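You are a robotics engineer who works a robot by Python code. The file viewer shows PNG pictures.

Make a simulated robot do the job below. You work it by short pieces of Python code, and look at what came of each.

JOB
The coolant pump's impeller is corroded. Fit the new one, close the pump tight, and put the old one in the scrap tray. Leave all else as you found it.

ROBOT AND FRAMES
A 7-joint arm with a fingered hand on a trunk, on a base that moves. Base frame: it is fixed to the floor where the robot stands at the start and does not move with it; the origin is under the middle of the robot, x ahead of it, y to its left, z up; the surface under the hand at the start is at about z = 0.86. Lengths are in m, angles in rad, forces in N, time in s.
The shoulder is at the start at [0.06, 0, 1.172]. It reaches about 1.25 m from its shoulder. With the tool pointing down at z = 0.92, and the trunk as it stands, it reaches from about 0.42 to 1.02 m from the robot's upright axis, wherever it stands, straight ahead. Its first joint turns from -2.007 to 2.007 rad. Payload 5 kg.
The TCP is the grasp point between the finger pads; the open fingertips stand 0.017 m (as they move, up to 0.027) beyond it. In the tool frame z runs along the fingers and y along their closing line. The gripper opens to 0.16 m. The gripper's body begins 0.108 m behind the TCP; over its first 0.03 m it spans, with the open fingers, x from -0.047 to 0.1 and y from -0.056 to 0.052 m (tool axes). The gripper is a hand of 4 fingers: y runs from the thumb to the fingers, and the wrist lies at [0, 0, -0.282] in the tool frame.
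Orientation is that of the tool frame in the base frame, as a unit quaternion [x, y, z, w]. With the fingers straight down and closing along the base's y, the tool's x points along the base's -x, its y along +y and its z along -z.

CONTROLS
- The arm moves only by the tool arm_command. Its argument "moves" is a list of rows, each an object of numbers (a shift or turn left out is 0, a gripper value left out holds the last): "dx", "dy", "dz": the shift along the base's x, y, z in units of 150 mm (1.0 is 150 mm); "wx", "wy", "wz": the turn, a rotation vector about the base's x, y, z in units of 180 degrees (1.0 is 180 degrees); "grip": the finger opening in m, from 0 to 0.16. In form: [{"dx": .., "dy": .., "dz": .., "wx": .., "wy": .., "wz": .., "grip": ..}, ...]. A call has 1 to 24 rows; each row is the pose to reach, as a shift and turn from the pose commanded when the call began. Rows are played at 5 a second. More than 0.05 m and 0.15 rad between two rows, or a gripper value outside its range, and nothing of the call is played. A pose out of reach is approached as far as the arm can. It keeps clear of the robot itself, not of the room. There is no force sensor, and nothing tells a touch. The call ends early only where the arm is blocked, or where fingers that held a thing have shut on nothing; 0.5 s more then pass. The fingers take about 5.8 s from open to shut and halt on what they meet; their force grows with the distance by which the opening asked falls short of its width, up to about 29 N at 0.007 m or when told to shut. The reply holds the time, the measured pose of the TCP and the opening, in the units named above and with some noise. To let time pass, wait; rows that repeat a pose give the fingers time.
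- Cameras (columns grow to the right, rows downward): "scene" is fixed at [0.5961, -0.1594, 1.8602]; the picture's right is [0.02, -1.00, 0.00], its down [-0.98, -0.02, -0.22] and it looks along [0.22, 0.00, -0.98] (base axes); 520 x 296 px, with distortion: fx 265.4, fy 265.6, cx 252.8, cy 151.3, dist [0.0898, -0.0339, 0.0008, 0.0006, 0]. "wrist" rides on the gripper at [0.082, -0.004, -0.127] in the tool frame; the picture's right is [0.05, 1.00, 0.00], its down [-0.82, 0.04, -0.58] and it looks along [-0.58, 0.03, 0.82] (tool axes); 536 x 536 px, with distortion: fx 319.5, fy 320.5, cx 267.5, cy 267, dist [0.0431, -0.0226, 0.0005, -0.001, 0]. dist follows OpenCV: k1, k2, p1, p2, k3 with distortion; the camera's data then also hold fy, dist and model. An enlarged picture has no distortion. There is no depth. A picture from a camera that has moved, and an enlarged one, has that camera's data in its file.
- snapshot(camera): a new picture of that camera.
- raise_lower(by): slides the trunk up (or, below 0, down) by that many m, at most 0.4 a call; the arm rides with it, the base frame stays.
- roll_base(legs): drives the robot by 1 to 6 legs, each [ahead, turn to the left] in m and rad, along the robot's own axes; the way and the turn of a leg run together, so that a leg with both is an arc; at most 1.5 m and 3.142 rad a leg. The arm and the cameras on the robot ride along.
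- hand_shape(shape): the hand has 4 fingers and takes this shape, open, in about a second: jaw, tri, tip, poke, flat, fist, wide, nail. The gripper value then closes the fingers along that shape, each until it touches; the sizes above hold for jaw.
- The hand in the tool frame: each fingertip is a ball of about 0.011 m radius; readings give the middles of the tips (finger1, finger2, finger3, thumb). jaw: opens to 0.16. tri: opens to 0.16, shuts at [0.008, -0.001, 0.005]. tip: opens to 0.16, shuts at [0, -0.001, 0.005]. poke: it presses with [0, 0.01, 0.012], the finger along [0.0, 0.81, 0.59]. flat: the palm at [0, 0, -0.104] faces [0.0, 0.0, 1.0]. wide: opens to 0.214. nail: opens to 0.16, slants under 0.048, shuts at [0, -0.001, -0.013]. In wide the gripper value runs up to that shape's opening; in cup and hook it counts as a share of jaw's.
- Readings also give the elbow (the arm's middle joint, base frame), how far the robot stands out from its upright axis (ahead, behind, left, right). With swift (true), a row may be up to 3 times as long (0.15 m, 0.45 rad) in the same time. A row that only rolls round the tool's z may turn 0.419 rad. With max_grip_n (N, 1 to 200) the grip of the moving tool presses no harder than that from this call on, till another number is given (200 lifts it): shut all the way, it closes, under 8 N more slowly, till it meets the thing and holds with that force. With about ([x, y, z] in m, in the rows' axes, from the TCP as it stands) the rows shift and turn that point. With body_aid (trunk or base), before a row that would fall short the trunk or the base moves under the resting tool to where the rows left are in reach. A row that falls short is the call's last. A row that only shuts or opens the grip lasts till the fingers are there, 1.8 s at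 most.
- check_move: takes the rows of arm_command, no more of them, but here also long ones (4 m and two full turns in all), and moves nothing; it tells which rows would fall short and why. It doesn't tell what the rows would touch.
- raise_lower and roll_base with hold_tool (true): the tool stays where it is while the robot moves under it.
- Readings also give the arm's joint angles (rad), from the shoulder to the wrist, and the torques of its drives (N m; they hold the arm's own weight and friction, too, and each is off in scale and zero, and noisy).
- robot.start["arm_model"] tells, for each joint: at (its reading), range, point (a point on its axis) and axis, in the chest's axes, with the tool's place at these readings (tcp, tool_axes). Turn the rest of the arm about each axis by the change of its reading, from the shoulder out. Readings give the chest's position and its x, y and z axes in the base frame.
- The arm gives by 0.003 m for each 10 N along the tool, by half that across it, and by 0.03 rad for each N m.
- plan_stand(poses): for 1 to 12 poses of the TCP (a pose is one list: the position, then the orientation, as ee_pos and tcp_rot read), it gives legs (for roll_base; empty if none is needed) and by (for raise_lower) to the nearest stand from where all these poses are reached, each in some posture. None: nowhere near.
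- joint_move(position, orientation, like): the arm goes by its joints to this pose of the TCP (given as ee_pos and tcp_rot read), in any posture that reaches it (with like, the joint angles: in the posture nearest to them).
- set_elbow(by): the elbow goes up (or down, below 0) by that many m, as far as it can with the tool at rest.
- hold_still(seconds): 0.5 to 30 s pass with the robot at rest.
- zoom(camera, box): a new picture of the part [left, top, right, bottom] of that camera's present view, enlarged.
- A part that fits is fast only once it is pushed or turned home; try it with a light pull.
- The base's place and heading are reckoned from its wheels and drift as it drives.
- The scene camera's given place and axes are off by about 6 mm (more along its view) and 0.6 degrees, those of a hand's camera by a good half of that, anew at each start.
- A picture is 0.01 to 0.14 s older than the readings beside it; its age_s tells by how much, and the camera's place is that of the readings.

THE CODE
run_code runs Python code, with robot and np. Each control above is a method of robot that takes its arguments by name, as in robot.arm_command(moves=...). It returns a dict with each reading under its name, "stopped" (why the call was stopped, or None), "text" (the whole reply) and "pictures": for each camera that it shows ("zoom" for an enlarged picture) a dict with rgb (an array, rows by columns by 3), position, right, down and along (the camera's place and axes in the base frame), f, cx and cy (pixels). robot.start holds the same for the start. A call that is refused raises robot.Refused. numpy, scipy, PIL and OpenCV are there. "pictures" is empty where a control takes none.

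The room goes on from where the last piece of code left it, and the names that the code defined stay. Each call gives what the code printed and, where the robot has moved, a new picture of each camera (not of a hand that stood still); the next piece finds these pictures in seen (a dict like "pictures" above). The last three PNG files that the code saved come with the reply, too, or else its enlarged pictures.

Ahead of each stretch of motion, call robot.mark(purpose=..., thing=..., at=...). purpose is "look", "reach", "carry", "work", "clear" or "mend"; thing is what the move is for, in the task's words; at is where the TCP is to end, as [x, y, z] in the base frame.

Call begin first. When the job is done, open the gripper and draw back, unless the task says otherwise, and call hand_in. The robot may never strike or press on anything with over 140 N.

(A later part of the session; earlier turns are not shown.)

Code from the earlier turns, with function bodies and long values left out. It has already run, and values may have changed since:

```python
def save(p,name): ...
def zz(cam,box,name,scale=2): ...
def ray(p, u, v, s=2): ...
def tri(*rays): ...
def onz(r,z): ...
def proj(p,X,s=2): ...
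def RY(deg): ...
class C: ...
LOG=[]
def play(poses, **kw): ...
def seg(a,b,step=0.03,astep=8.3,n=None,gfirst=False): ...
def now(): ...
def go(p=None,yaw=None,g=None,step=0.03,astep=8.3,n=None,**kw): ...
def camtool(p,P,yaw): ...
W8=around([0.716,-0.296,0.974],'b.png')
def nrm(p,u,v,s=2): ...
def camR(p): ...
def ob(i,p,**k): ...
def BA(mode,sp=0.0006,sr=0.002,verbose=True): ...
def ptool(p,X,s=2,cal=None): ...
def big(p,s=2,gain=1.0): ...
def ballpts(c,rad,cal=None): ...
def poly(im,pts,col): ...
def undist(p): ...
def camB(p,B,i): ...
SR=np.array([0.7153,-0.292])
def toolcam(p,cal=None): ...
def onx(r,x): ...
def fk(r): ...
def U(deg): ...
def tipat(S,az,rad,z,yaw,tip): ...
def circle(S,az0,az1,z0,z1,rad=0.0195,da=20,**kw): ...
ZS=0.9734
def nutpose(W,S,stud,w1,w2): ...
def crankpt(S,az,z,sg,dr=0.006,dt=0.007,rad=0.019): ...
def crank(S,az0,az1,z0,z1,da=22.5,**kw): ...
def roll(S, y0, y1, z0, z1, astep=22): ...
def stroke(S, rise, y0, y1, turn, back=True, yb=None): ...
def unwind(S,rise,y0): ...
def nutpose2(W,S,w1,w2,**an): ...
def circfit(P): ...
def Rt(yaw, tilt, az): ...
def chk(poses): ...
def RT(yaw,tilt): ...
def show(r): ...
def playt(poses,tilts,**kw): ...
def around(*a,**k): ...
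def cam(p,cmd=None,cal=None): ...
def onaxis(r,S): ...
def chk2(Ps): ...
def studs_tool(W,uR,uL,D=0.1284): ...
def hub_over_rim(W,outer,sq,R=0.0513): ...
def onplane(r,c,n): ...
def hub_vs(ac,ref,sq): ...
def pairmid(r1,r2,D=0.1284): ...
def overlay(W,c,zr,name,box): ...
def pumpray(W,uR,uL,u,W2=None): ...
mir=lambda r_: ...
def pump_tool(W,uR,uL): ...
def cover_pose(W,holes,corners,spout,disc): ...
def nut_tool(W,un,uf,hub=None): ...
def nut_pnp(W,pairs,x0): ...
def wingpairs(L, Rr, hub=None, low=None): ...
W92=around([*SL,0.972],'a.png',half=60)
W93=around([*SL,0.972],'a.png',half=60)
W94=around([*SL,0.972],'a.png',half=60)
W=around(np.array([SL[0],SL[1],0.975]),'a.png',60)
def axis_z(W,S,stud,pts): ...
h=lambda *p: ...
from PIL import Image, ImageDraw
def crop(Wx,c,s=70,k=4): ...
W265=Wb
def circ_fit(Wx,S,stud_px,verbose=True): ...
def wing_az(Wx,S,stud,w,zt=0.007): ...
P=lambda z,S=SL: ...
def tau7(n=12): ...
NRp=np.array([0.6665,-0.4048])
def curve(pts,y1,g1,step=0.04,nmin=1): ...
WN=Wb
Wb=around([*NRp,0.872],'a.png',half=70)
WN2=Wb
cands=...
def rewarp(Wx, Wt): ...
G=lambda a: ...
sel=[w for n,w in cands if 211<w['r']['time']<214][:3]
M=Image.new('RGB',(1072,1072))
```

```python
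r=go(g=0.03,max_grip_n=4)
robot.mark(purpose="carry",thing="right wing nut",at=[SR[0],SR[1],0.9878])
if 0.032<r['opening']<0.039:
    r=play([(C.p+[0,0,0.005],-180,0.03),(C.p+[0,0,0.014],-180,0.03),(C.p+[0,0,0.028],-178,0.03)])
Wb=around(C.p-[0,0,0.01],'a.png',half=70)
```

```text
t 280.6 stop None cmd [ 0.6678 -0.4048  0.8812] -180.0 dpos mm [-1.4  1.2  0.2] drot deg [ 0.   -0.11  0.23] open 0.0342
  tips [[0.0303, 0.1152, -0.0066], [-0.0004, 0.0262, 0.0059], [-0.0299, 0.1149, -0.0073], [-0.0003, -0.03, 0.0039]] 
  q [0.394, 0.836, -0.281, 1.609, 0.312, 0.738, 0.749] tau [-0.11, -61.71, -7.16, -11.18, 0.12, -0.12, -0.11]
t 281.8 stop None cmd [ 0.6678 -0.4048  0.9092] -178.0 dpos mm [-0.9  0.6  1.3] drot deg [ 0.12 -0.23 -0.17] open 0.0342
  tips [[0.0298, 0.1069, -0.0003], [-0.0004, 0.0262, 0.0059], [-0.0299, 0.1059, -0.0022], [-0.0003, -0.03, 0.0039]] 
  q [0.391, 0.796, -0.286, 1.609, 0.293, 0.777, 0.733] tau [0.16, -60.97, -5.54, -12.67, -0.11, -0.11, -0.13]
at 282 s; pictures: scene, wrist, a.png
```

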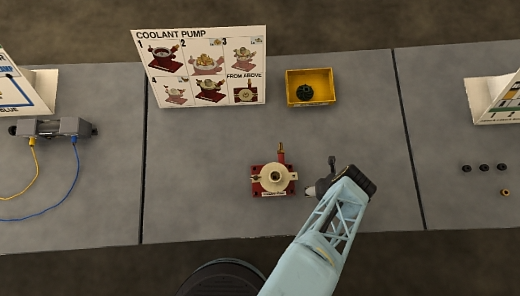

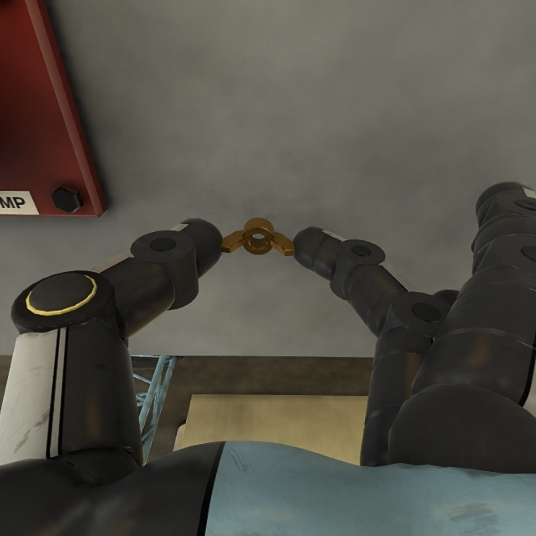

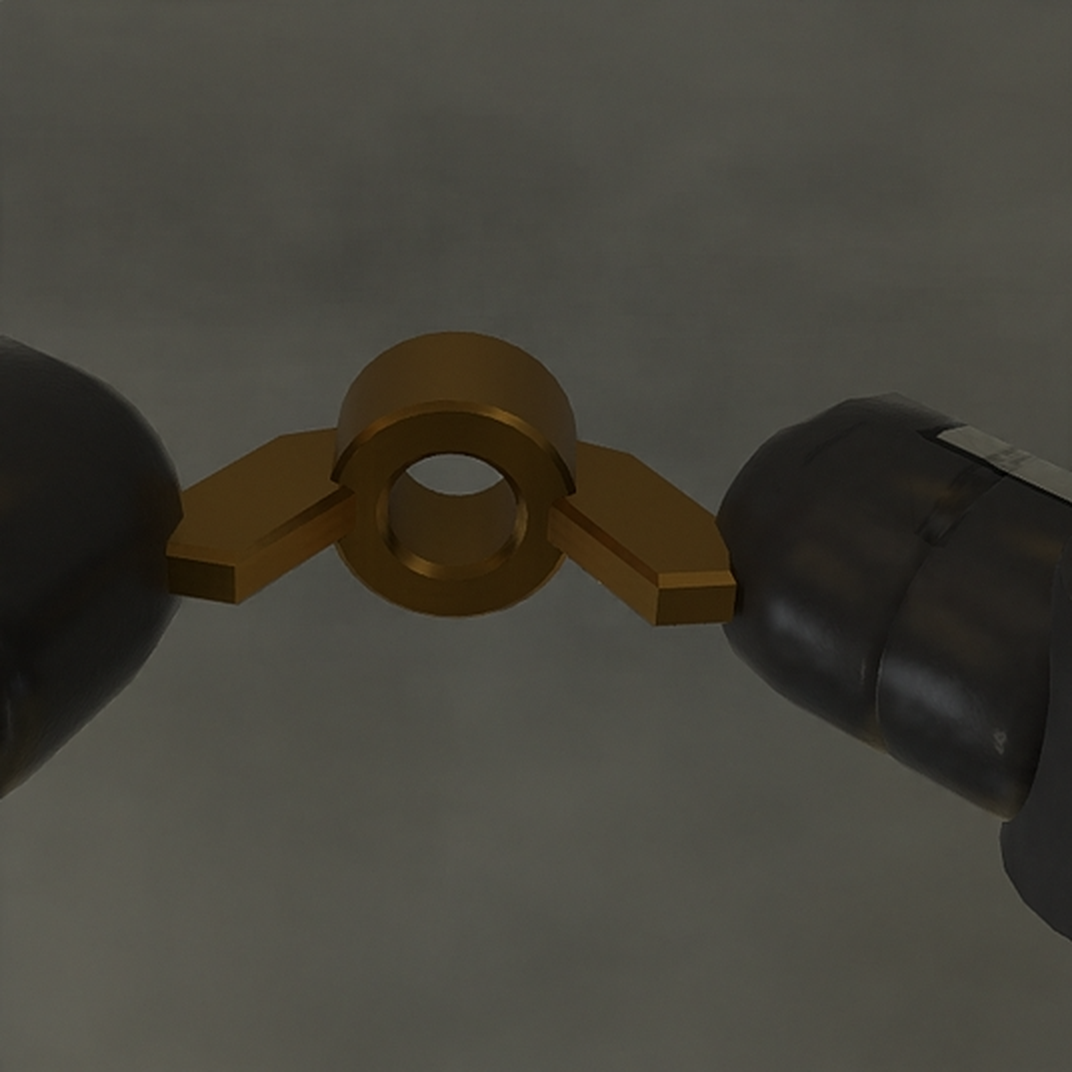

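```python
T=np.array([0.7152,-0.2934])
rows=curve([[0.670,-0.40,0.97],[0.688,-0.36,1.022],[0.711,-0.303,1.032],[T[0],T[1],1.02]],-116,0.03,step=0.024)
rows+=[(np.array([T[0],T[1],1.008]),-116,0.03)]
r=play(rows)
Wb=around([*SR,0.982],'a.png',half=62)
```

```text
t 284.2 stop None cmd [ 0.7152 -0.2934  1.008 ] -116.0 dpos mm [ 0.3 -1.  -1.6] drot deg [0.19 0.12 0.11] open 0.0342
  tips [[0.0295, 0.1047, -0.0011], [-0.0004, 0.0262, 0.0059], [-0.0299, 0.1059, -0.0022], [-0.0003, -0.03, 0.0039]] 
  q [0.384, 0.642, -0.054, 1.609, 0.042, 0.892, -0.002] tau [0.83, -57.77, -1.2, -12.76, 0.18, -0.2, -0.15]
at 284 s; pictures: scene, wrist, a.png
```

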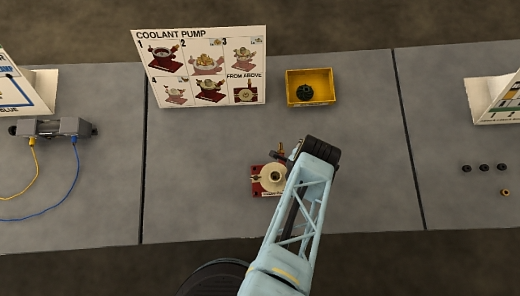

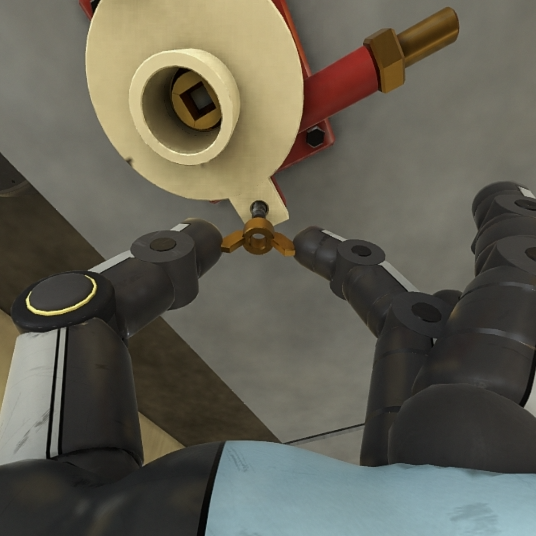

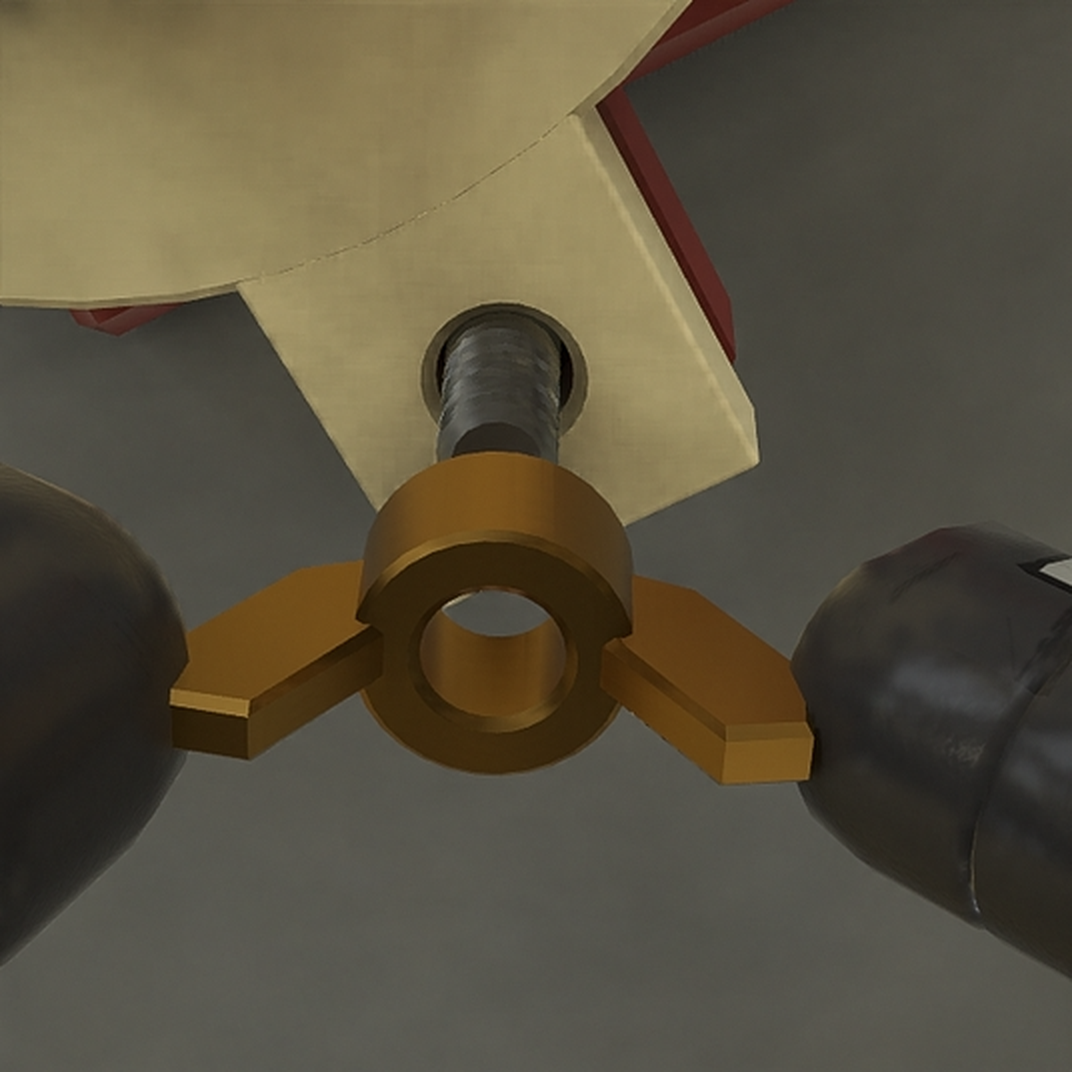

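```python
WH=Wb
xn=nut_pnp(WH,wingpairs([(171,705),(249,718),(247,758),None],[(812,737),(725,741),(722,783),(808,778)],(493,659),(497,452)),[0,0,0.024,0,0,0])
t=toolcam(WH)
def ontz(t,px,z):
    o,d=ray(t,*px);return o+d*(z-o[2])/d[2]
for zeff in (1.008,1.0065,1.005):
    zs=zeff-ZS;zc=zeff-0.9607
    top=ontz(t,(498,422),zs)-[0.003,0,0]
    hl,hr,ht=ontz(t,(421,375),zc),ontz(t,(588,380),zc),ontz(t,(505,301),zc)
    e1=ontz(t,(238,283),zc);e2=ontz(t,(378,511),zc);e3=ontz(t,(757,462),zc);u=(e2-e1)/np.linalg.norm(e2-e1)
    print(zeff,'stud',np.round(top*1000,1),'hole',np.round((hl+hr)/2*1000,1),round(np.linalg.norm(hl-hr)*1000,2),np.round(ht*1000,1),'ear w',np.linalg.norm(np.cross(e3-e1,u))*1000)
# reference ear width
for Wx,a_,b_,c_ in ((W8,(180,270),(183,735),(655,590)),(W265,(248,222),(250,320),(664,440)),(W,(222,260),(258,585),(632,580))):
    a=cam(Wx);e1,e2,e3=[onz(ray(a,*p),0.9607) for p in (a_,b_,c_)];u=(e2-e1)/np.linalg.norm(e2-e1);print('ref ear',np.linalg.norm(np.cross(e3-e1,u))*1000,np.round((np.array(Wx['r']['ee_pos'])-Wx['cmd'][0])*1000,1))
```

```text
bottom centre (tool) [ 0.0005 -0.0001  0.0218] rot deg [0.81   0.3274 1.0745] up [-0.0058  0.0141 -0.9999] rms 2.1430444461365403
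1.008 stud [ 1.4 -0.2 34.6] hole [ 1.6  0.1 47.3] 11.67 [ 7.3 -0.1 47.3] ear w 26.011205374079328
1.0065 stud [ 2.1 -0.1 33.1] hole [ 2.3  0.1 45.8] 11.57 [ 7.9 -0.1 45.8] ear w 25.791638474588822
1.005 stud [ 2.9 -0.1 31.6] hole [ 3.   0.1 44.3] 11.47 [ 8.6 -0.  44.3] ear w 25.57207157509832
ref ear 25.868168689727383 [1.  1.6 1.5]
ref ear 25.550106097827925 [0.3 0.6 1.4]
ref ear 25.673288412749184 [1.2 3.1 2.5]
at 284 s; pictures: none, as the robot has not moved
```

```python
T=np.array([0.7158,-0.2922])
r=play([(np.array([*T,1.003]),-116,0.03),(np.array([*T,0.9995]),-116,0.03)])
Wb=around([*SR,0.978],'a.png',half=62)
```

```text
t 284.9 stop None cmd [ 0.7158 -0.2922  0.9995] -116.0 dpos mm [-0.5 -0.8  0.5] drot deg [0.19 0.12 0.01] open 0.0342
  tips [[0.0295, 0.1047, -0.0011], [-0.0004, 0.0262, 0.0059], [-0.0299, 0.1059, -0.0022], [-0.0003, -0.03, 0.0039]] 
  q [0.382, 0.649, -0.054, 1.614, 0.042, 0.88, 0.002] tau [0.84, -58.89, -0.74, -13.08, 0.2, -0.12, -0.01]
at 285 s; pictures: scene, wrist, a.png
```

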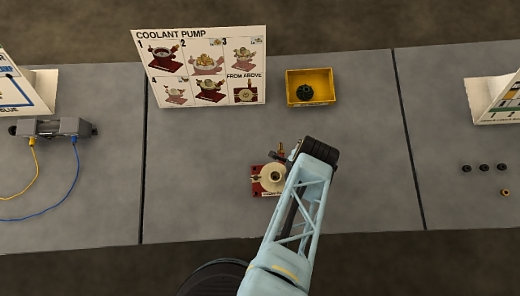

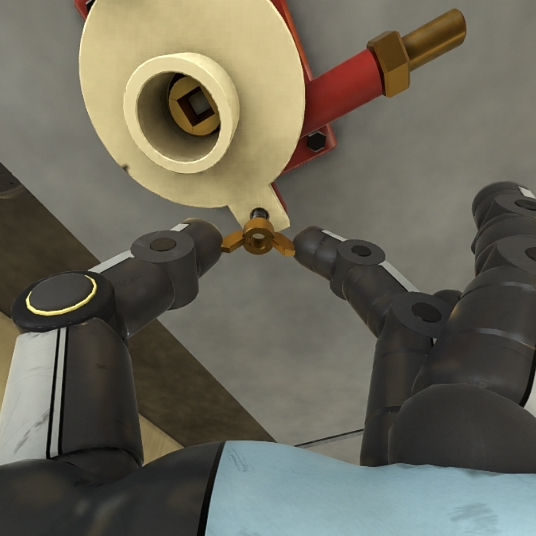

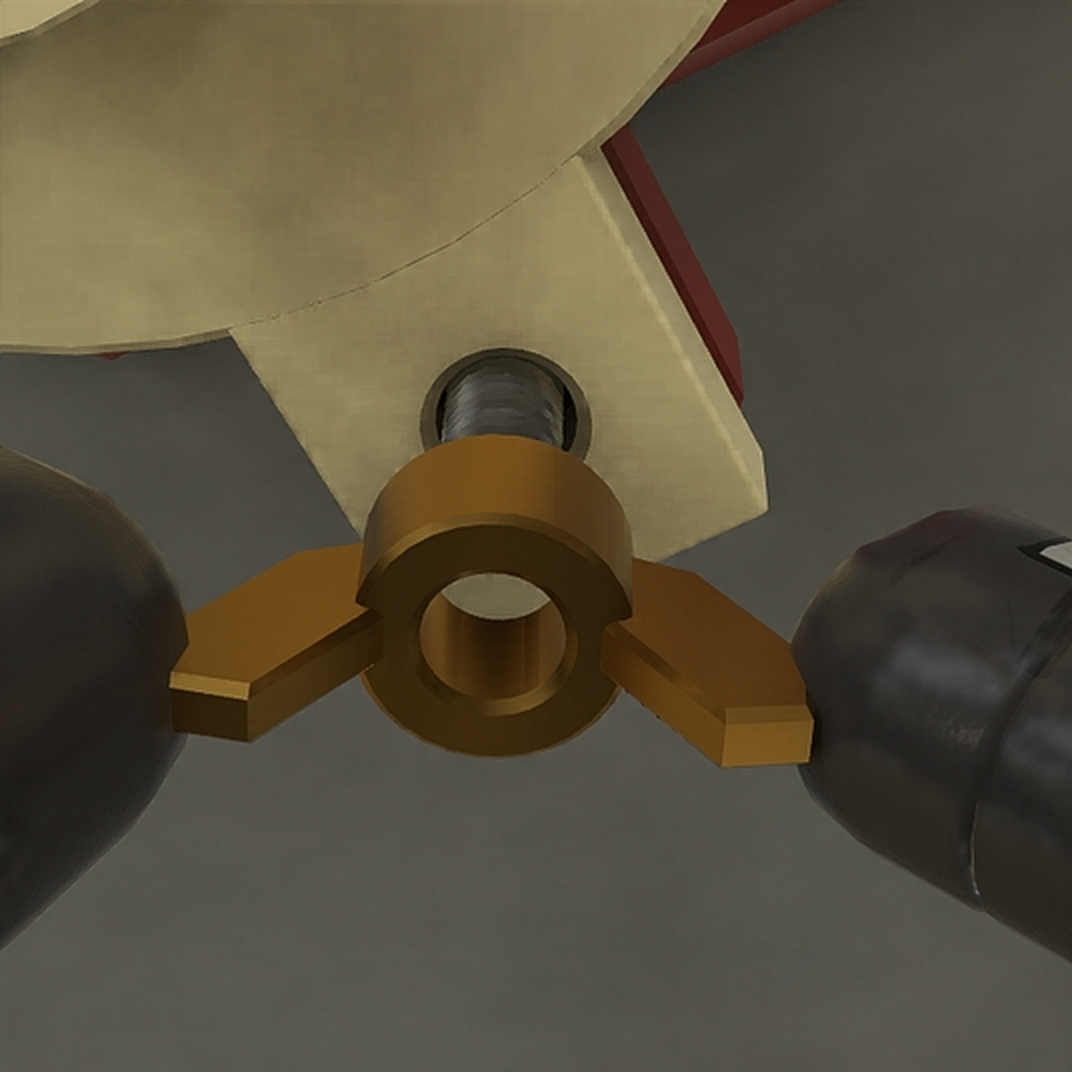

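```python
WH2=Wb;t=toolcam(WH2)
for zeff in (0.9995,0.9985,0.9975):
    zc=zeff-0.9607
    hl,hr,ht=ontz(t,(419,423),zc),ontz(t,(592,428),zc),ontz(t,(507,347),zc)
    e1=ontz(t,(229,330),zc);e2=ontz(t,(362,540),zc);e3=ontz(t,(767,512),zc);u=(e2-e1)/np.linalg.norm(e2-e1)
    print(zeff,'hole',np.round((hl+hr)/2*1000,1),round(np.linalg.norm(hl-hr)*1000,2),np.round(ht*1000,1),'ear w',np.linalg.norm(np.cross(e3-e1,u))*1000)
M=Image.new('RGB',(1072,1072))
M.paste(G(WH2['rgb']),(0,0))
for w,o in zip((W92,W93,W94),[(536,0),(0,536),(536,536)]): M.paste(G(rewarp(w,WH2)),o)
M.save('m.png')
```

```text
0.9995 hole [ 0.8  0.4 38.8] 11.68 [ 6.6  0.3 38.8] ear w 25.919110519816837
0.9985 hole [ 1.3  0.4 37.8] 11.61 [ 7.   0.3 37.8] ear w 25.765923339138084
0.9975 hole [ 1.8  0.4 36.8] 11.54 [ 7.5  0.3 36.8] ear w 25.612736158459345
at 285 s; pictures: m.png
```

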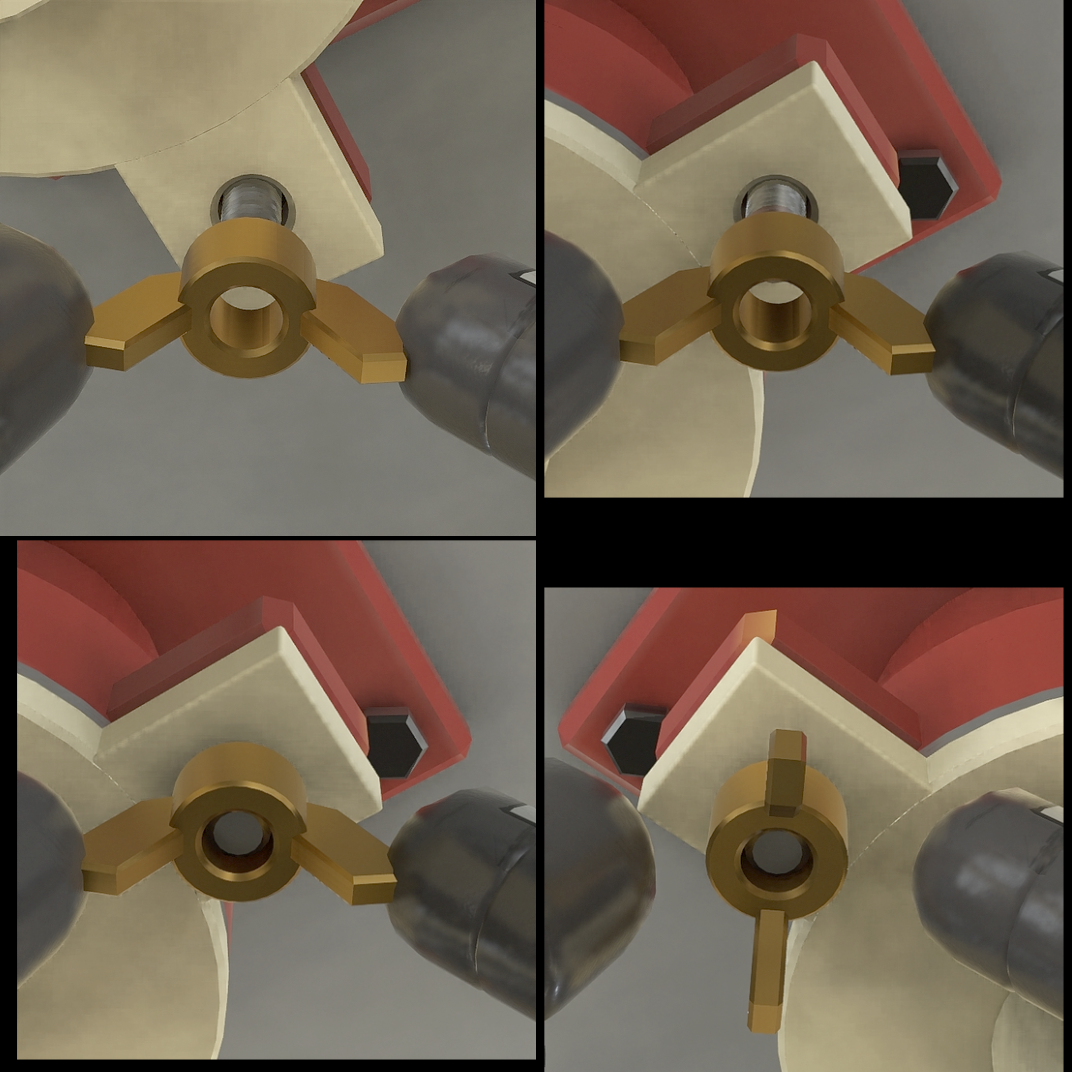

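```python
T=np.array([0.7162,-0.2919])
r=play([(np.array([*T,z]),-116,0.03) for z in (0.9975,0.9955,0.9935,0.992,0.9905)])
Wb=around([*SR,0.976],'a.png',half=62)
```

```text
t 286.1 stop None cmd [ 0.7162 -0.2919  0.9905] -116.0 dpos mm [0.  0.3 1.9] drot deg [0.19 0.12 0.01] open 0.0342
  tips [[0.0295, 0.1047, -0.0011], [-0.0004, 0.0262, 0.0059], [-0.0299, 0.1059, -0.0022], [-0.0003, -0.03, 0.0039]] 
  q [0.38, 0.658, -0.054, 1.618, 0.044, 0.867, 0.002] tau [-0.71, -57.78, -1.16, -13.17, 0.24, -0.26, -0.3]
at 286 s; pictures: scene, wrist, a.png
```

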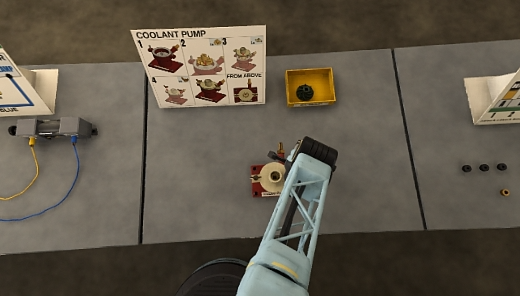

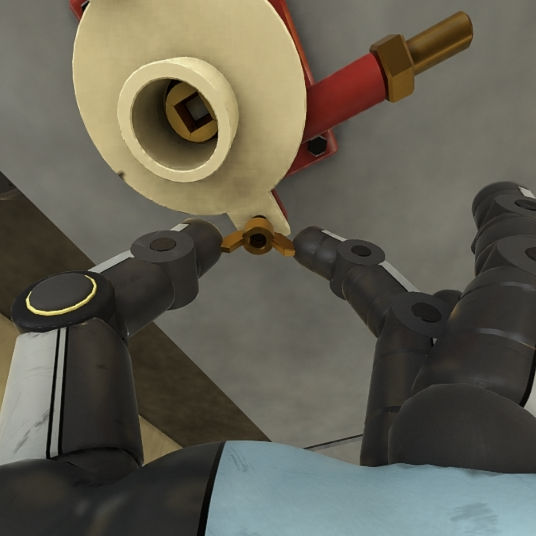

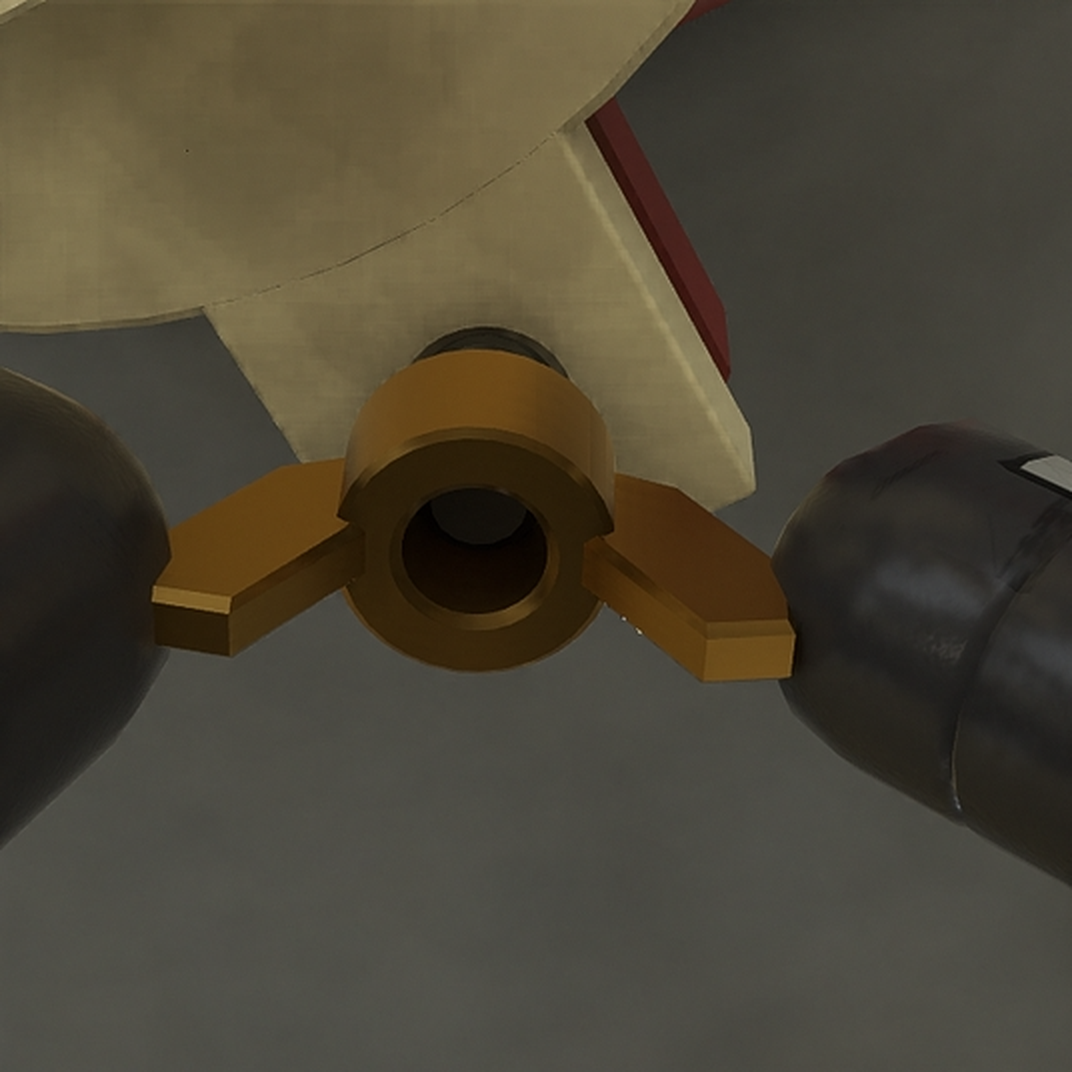

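```python
robot.mark(purpose="work",thing="right wing nut: screw on",at=[SR[0],SR[1],0.9868])
rows=[(np.array([*T,0.9885]),-116,0.03),(np.array([*T,0.9870]),-116,0.03)]+[(np.array([*T,0.9866]),y,0.03) for y in (-119,-124,-130,-136,-142)]
r=play(rows)
Wb=around([*SR,0.976],'a.png',half=62)
```

```text
t 287.9 stop None cmd [ 0.7162 -0.2919  0.9866] -142.0 dpos mm [0.  0.8 2.2] drot deg [ 0.32  0.11 -0.08] open 0.0338
  tips [[0.0295, 0.1047, -0.0011], [0.0001, 0.0284, 0.0065], [-0.0299, 0.1059, -0.0022], [0.0003, -0.0292, 0.0043]] 
  q [0.304, 0.667, -0.164, 1.62, 0.136, 0.867, 0.387] tau [-0.8, -57.94, -2.23, -12.74, 0.19, -0.18, -0.23]
at 288 s; pictures: scene, wrist, a.png
```

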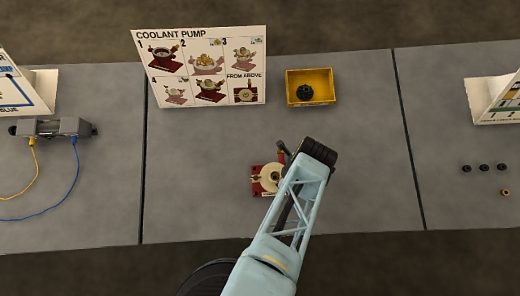

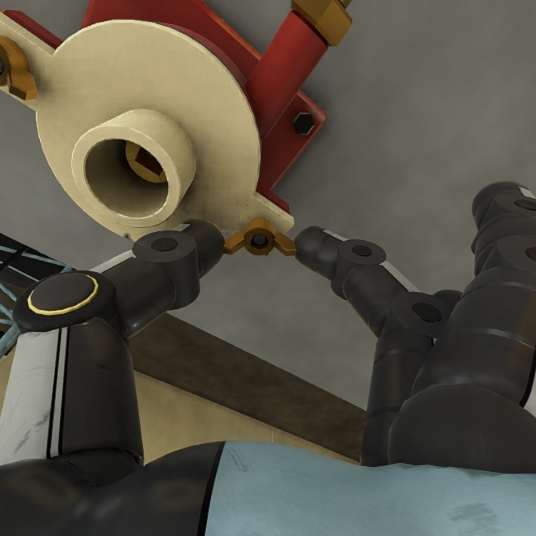

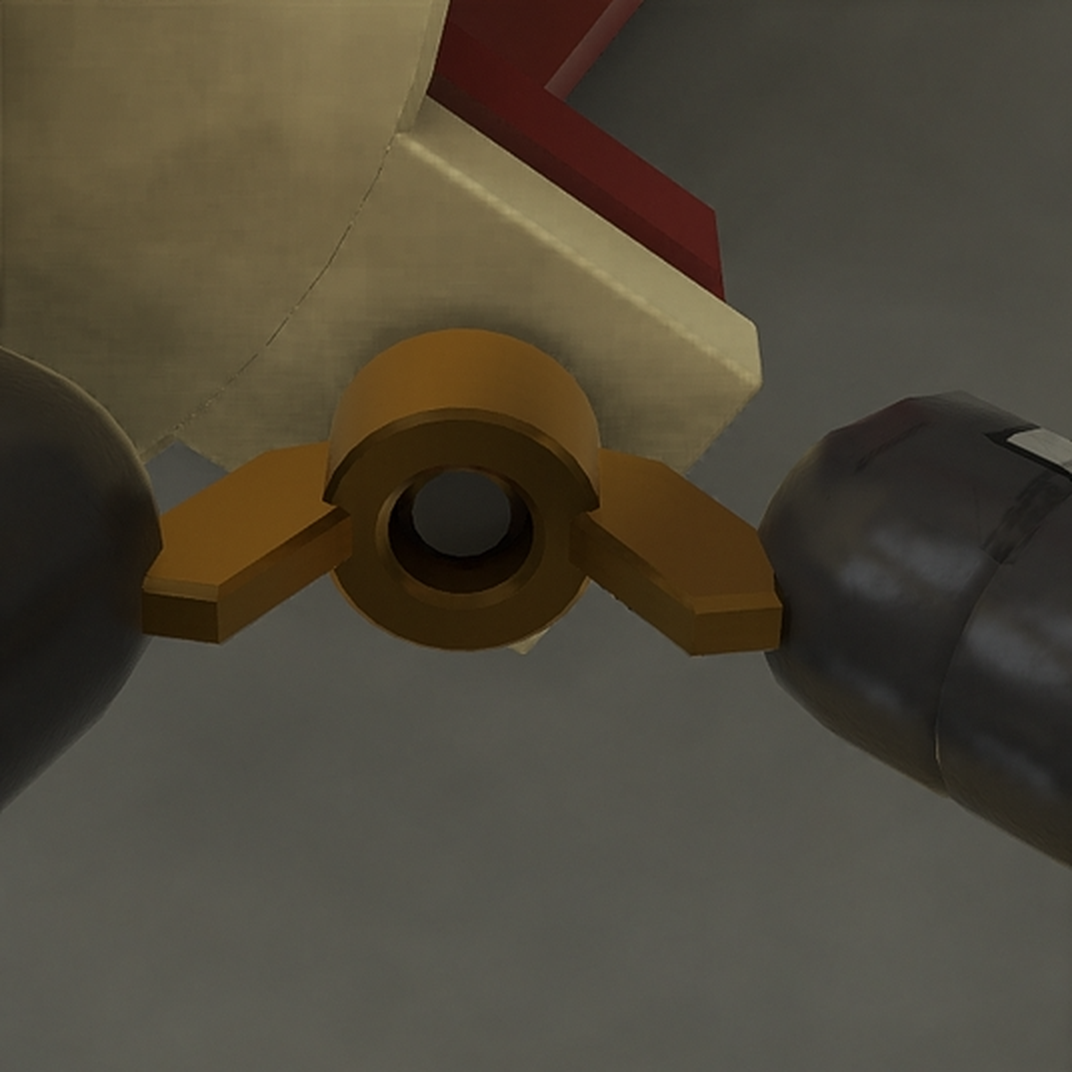

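```python
WT=Wb;S=np.array(SR)
print(axis_z(WT,S,(461,514),[(462,420),(459,650)]))
nutpose(WT,S,(461,514),(180,616),(738,629))
print(wing_az(WT,S,(461,514),(780,627),0.0118))
```

```text
(np.float64(2.8), np.float64(15.9), np.float64(0.03))
wingtop over stud 11.98 mm  az 129.2  span 31.6 err 0.17 camoff [-1.7  0.3  0. ]
(np.float64(129.5), np.float64(18.4))
at 288 s; pictures: none, as the robot has not moved
```

```python
PR=lambda z:np.array([SR[0],SR[1],z])
rows=[(C.p.copy(),-142,0.042),(PR(0.997),-142,0.042),(PR(1.0085),-146,0.042)]+seg((PR(1.0085),-146,0.007),(PR(1.0085),-244,0.007),astep=15)
r=play(rows,max_grip_n=15)
Wb=around([*SR,0.976],'a.png',half=50)
```

```text
t 291.2 stop None cmd [ 0.7153 -0.292   1.0085] -244.0 dpos mm [0.3 0.9 3.3] drot deg [ 0.16  0.04 -0.27] open 0.0061
  tips [[0.0301, 0.1235, -0.0127], [0.0004, 0.0134, 0.0048], [-0.03, 0.1192, -0.0108], [0.0002, -0.016, 0.004]] 
  q [0.016, 0.714, -0.593, 1.611, 0.466, 0.962, 1.927] tau [-0.16, -56.09, -9.44, -12.43, -0.01, 0.05, -0.09]
at 291 s; pictures: scene, wrist, a.png
```

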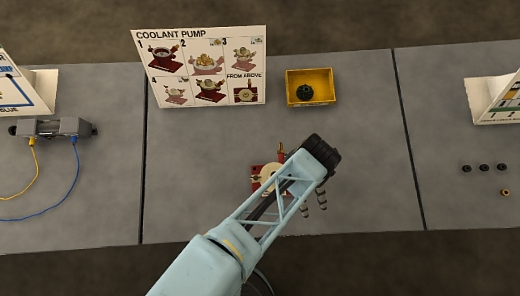

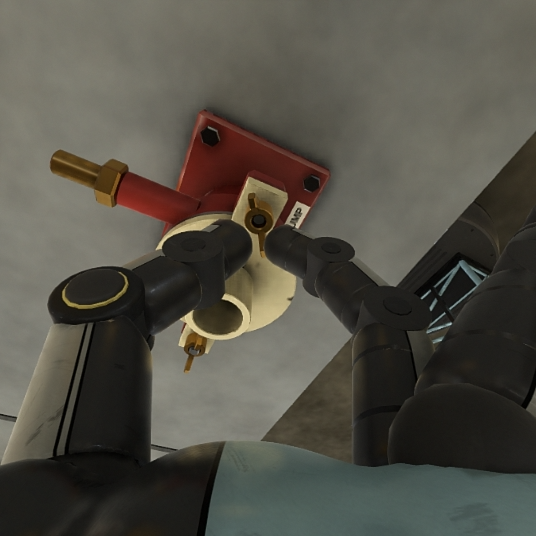

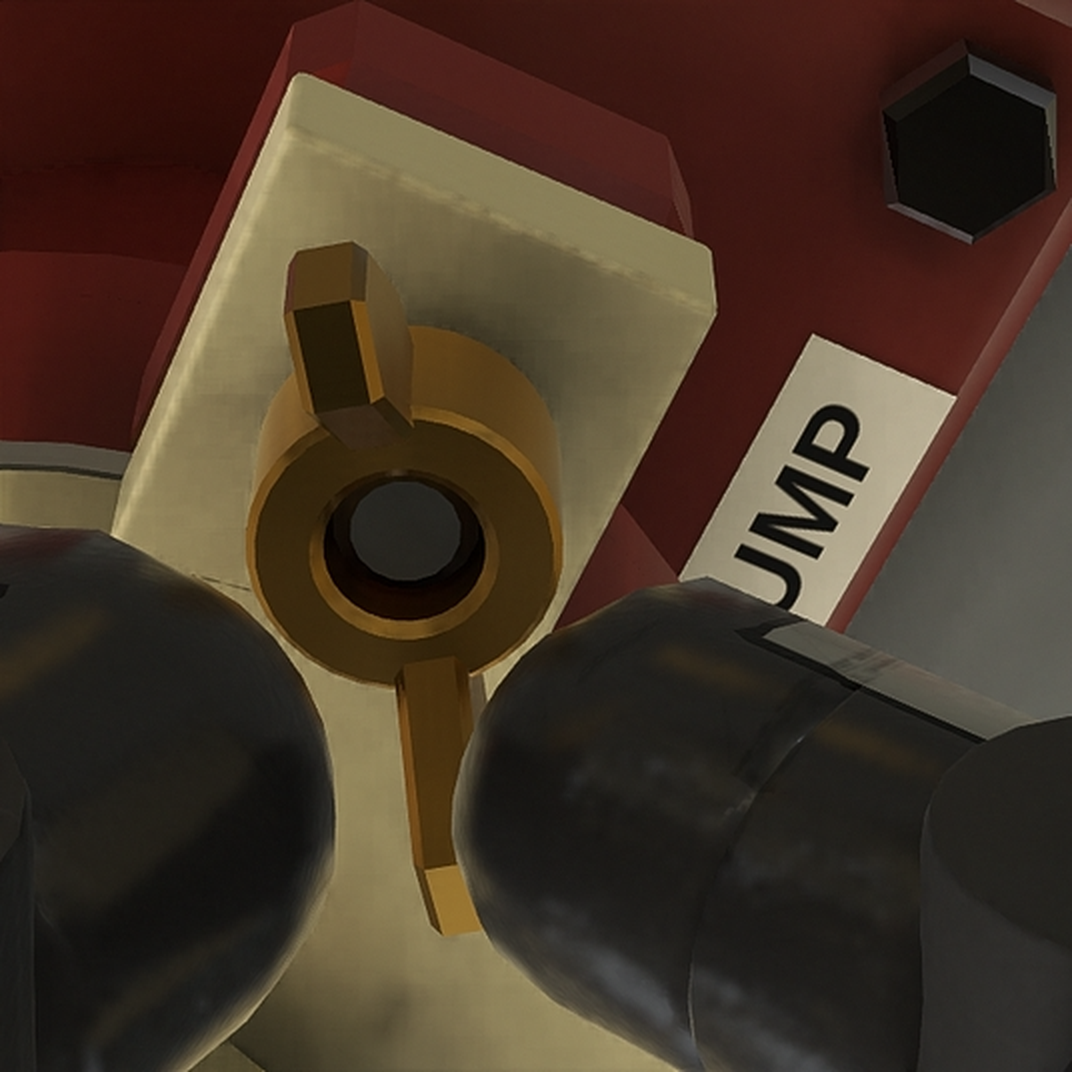

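```python
Wb=stroke(SR,0.0046,-244,-302,-0.0001,yb=80)
```

```text
t 292.8 stop None cmd [ 0.7153 -0.292   0.9924] -302.0 dpos mm [-0.1  1.5  2.2] drot deg [ 0.01 -0.26 -0.36] open 0.0068
  tips [[0.0301, 0.1235, -0.0127], [-0.0007, 0.0137, 0.0064], [-0.0304, 0.1254, -0.015], [0.0001, -0.0175, 0.0038]] 
  q [-0.119, 0.808, -0.81, 1.623, 0.672, 1.004, 2.796] tau [0.78, -55.67, -13.5, -10.68, 0.02, 0.09, -0.19]
t 297.2 stop None cmd [ 0.7153 -0.292   1.008 ] 80.0 dpos mm [-0.5  1.7  1.9] drot deg [-0.24  0.1   0.51] open 0.0058
  tips [[0.0301, 0.1235, -0.0127], [-0.0007, 0.0137, 0.0064], [-0.0304, 0.1254, -0.015], [0.0004, -0.0159, 0.0038]] 
  q [0.915, 0.764, 0.744, 1.613, -0.593, 1.004, -2.953] tau [-0.73, -55.97, 10.85, -12.17, 0.16, 0.06, -0.06]
at 297 s; pictures: scene, wrist, a.png, b.png
```

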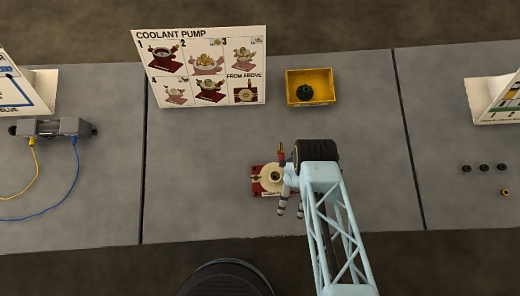

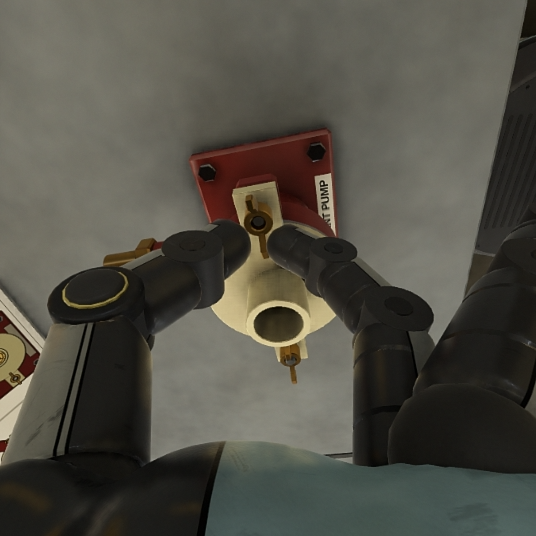

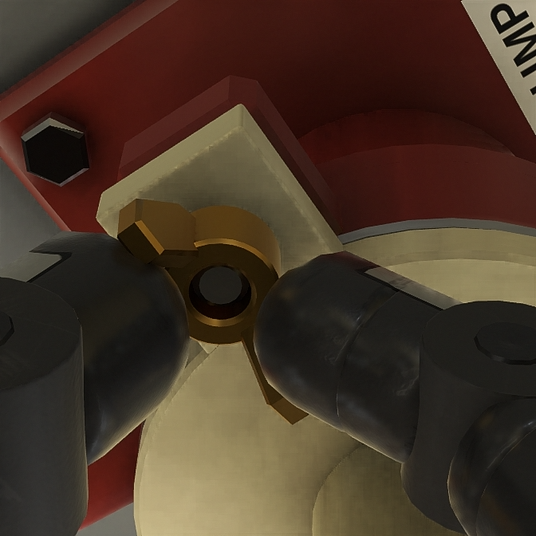

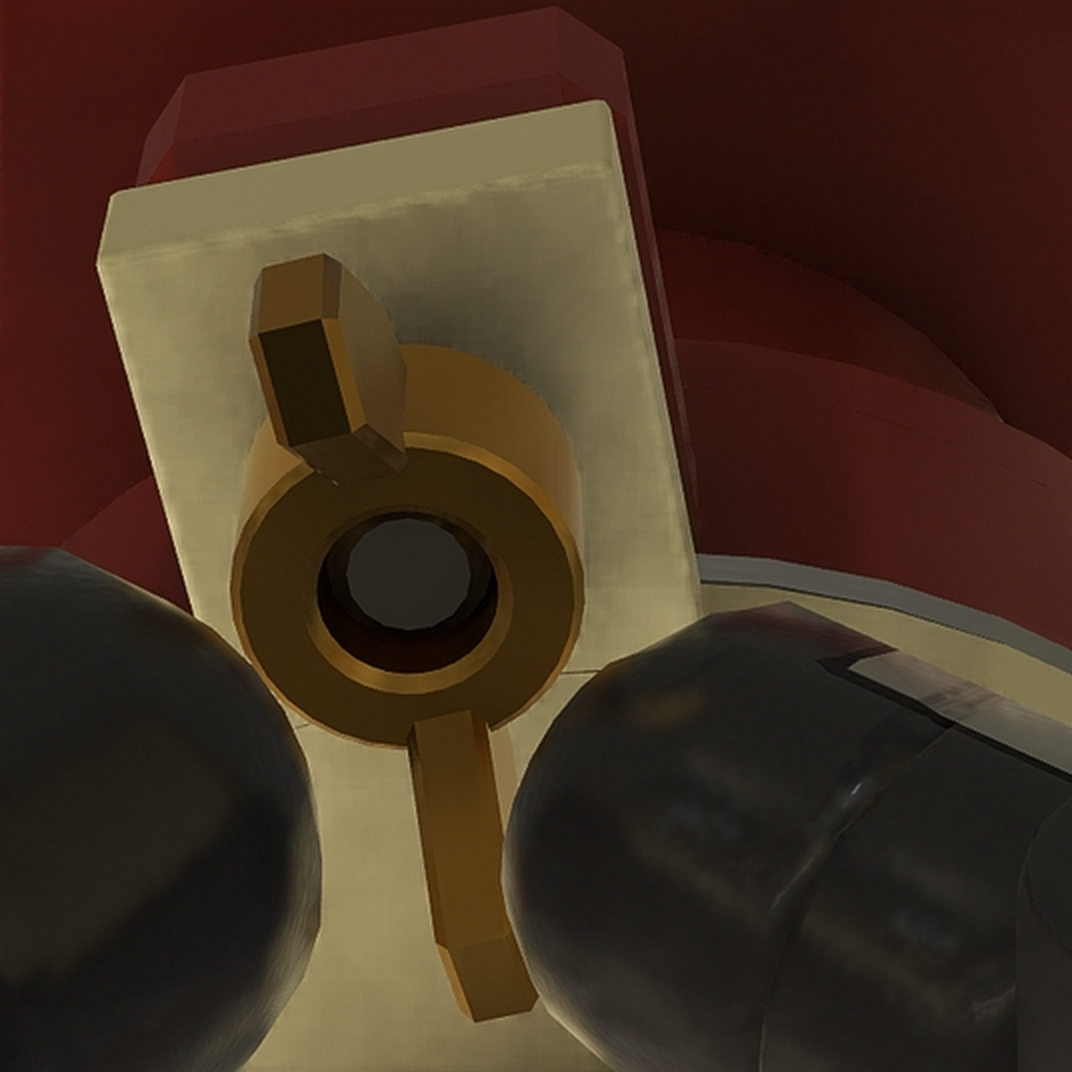

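```python
nutpose(Wb,S,(408,574),(289,326),(502,1016))
Wb=stroke(SR,0.0048,80,-302,-0.00125)
```

```text
wingtop over stud 11.58 mm  az -83.0  span 37.1 err 0.01 camoff [-0.3 -0.3  0. ]
t 301.9 stop None cmd [ 0.7153 -0.292   0.992 ] -302.0 dpos mm [0.3 0.7 0.1] drot deg [ 0.17 -0.3  -0.36] open 0.0066
  tips [[0.0301, 0.1235, -0.0127], [-0.0005, 0.0131, 0.006], [-0.0304, 0.1254, -0.015], [0.0004, -0.0159, 0.0038]] 
  q [-0.11, 0.805, -0.791, 1.627, 0.661, 0.993, 2.805] tau [-1.41, -54.08, -12.44, -10.18, 0.16, 0.06, -0.17]
t 306.4 stop None cmd [ 0.7153 -0.292   1.0071] 80.0 dpos mm [1.2 1.3 1.4] drot deg [-0.32  0.03  0.34] open 0.0065
  tips [[0.0301, 0.1235, -0.0127], [0.0, 0.0136, 0.0063], [-0.0304, 0.1254, -0.015], [-0.0001, -0.0181, 0.0043]] 
  q [0.922, 0.773, 0.761, 1.613, -0.611, 1.009, -2.939] tau [1.24, -54.97, 10.26, -11.24, 0.09, 0.03, -0.2]
at 306 s; pictures: scene, wrist, a.png, b.png
```

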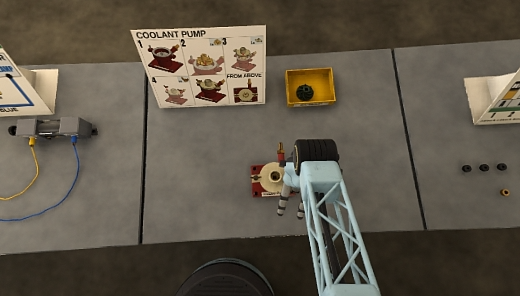

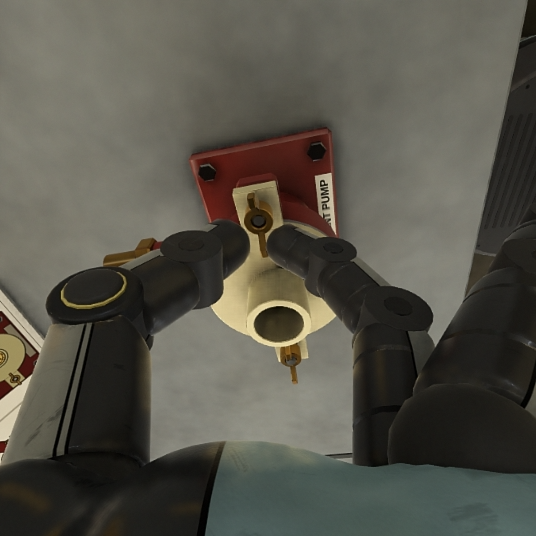

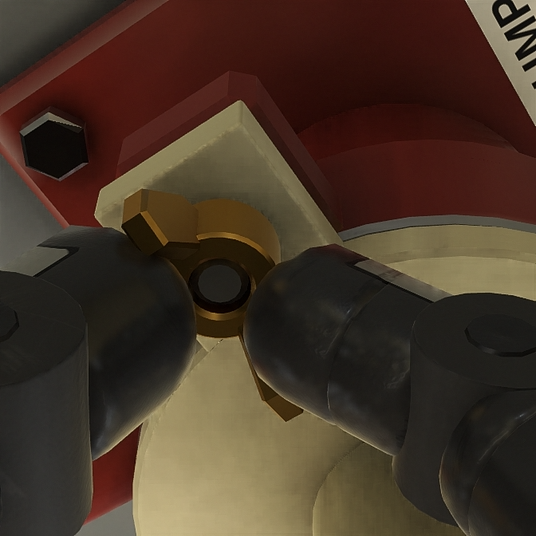

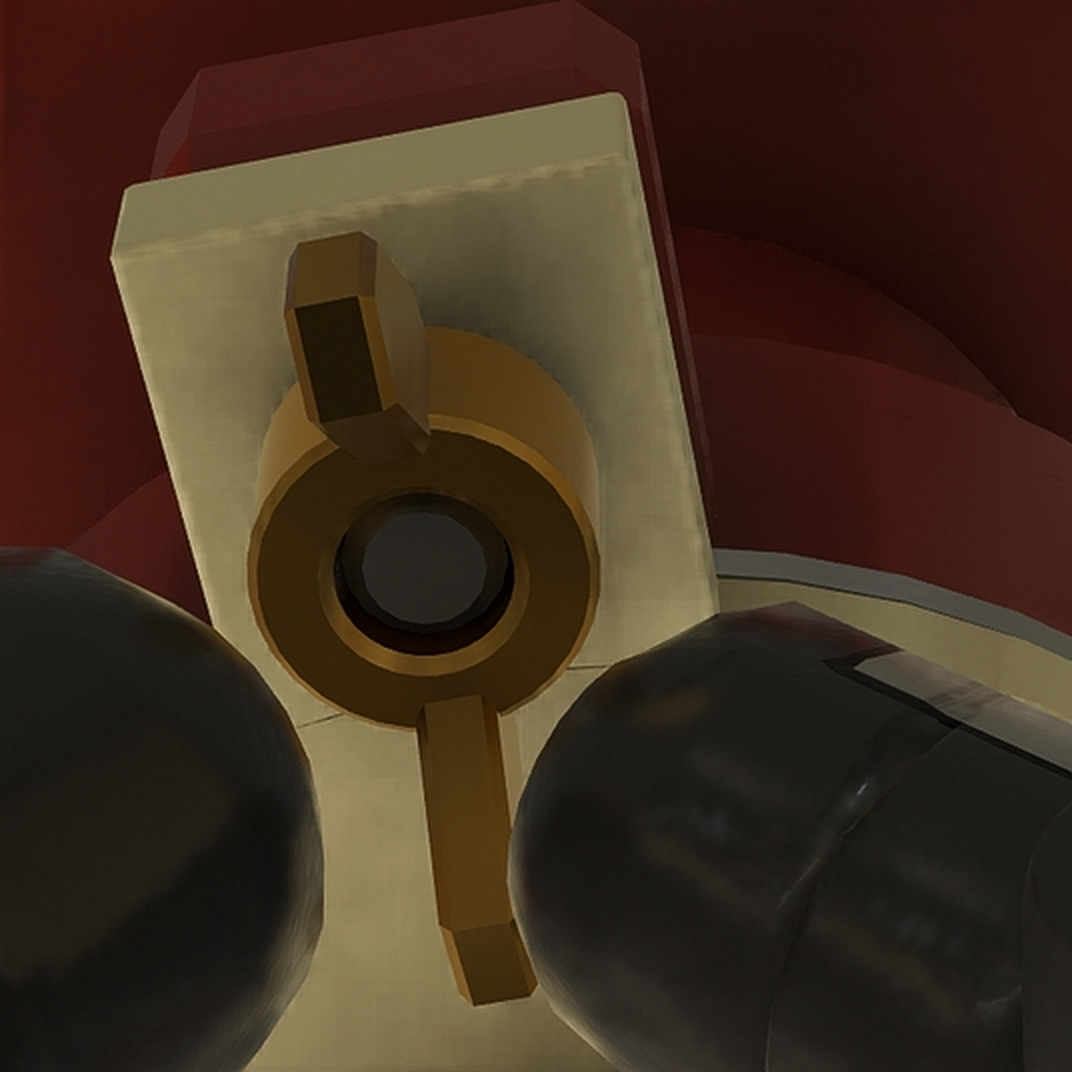

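```python
nutpose(Wb,S,(424,567),(327,303),(502,1000))
Wb=stroke(SR,0.00355,80,-302,-0.00125)
if not C.r['stopped']:
    Wb=stroke(SR,0.0023,80,-302,-0.00125)
```

```text
wingtop over stud 10.38 mm  az -85.7  span 36.9 err 0.05 camoff [0.  0.6 0. ]
t 311.1 stop None cmd [ 0.7153 -0.292   0.9907] -302.0 dpos mm [1.2 0.5 2.2] drot deg [ 0.11 -0.2  -0.2 ] open 0.0067
  tips [[0.0301, 0.1235, -0.0127], [0.0, 0.0136, 0.0063], [-0.0304, 0.1254, -0.015], [0.0003, -0.0167, 0.004]] 
  q [-0.129, 0.824, -0.829, 1.623, 0.696, 1.011, 2.779] tau [0.15, -55.27, -14.4, -10.56, -0.03, 0.18, -0.16]
t 315.7 stop None cmd [ 0.7153 -0.292   1.0058] 80.0 dpos mm [1.2 0.1 0.3] drot deg [-0.22  0.26  0.34] open 0.006
  tips [[0.0301, 0.1235, -0.0127], [0.0, 0.0136, 0.0063], [-0.0304, 0.1254, -0.015], [0.0003, -0.0167, 0.004]] 
  q [0.902, 0.764, 0.728, 1.611, -0.583, 0.998, -2.958] tau [1.19, -57.56, 11.37, -11.35, 0.11, 0.23, -0.21]
t 320.4 stop None cmd [ 0.7153 -0.292   0.9895] -302.0 dpos mm [0.8 2.2 2.8] drot deg [ 0.06 -0.1  -0.26] open 0.0059
  tips [[0.0301, 0.1235, -0.0127], [0.0, 0.0136, 0.0063], [-0.0304, 0.1254, -0.015], [0.0003, -0.0167, 0.004]] 
  q [-0.119, 0.815, -0.812, 1.623, 0.679, 1.007, 2.789] tau [2.68, -55.02, -14.2, -9.06, -0.26, 0.29, -0.13]
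t 325.3 stop None cmd [ 0.7153 -0.292   1.0046] 80.0 dpos mm [0.4 2.  1.4] drot deg [-0.07  0.09  0.02] open 0.0083
  tips [[0.0301, 0.1235, -0.0127], [0.0002, 0.0137, 0.0058], [-0.0304, 0.1254, -0.015], [-0.0005, -0.0164, 0.0036]] 
  q [0.902, 0.763, 0.724, 1.613, -0.583, 0.993, -2.955] tau [1.07, -56.41, 10.83, -10.5, 0.12, 0.07, -0.05]
at 325 s; pictures: scene, wrist, a.png, b.png
```

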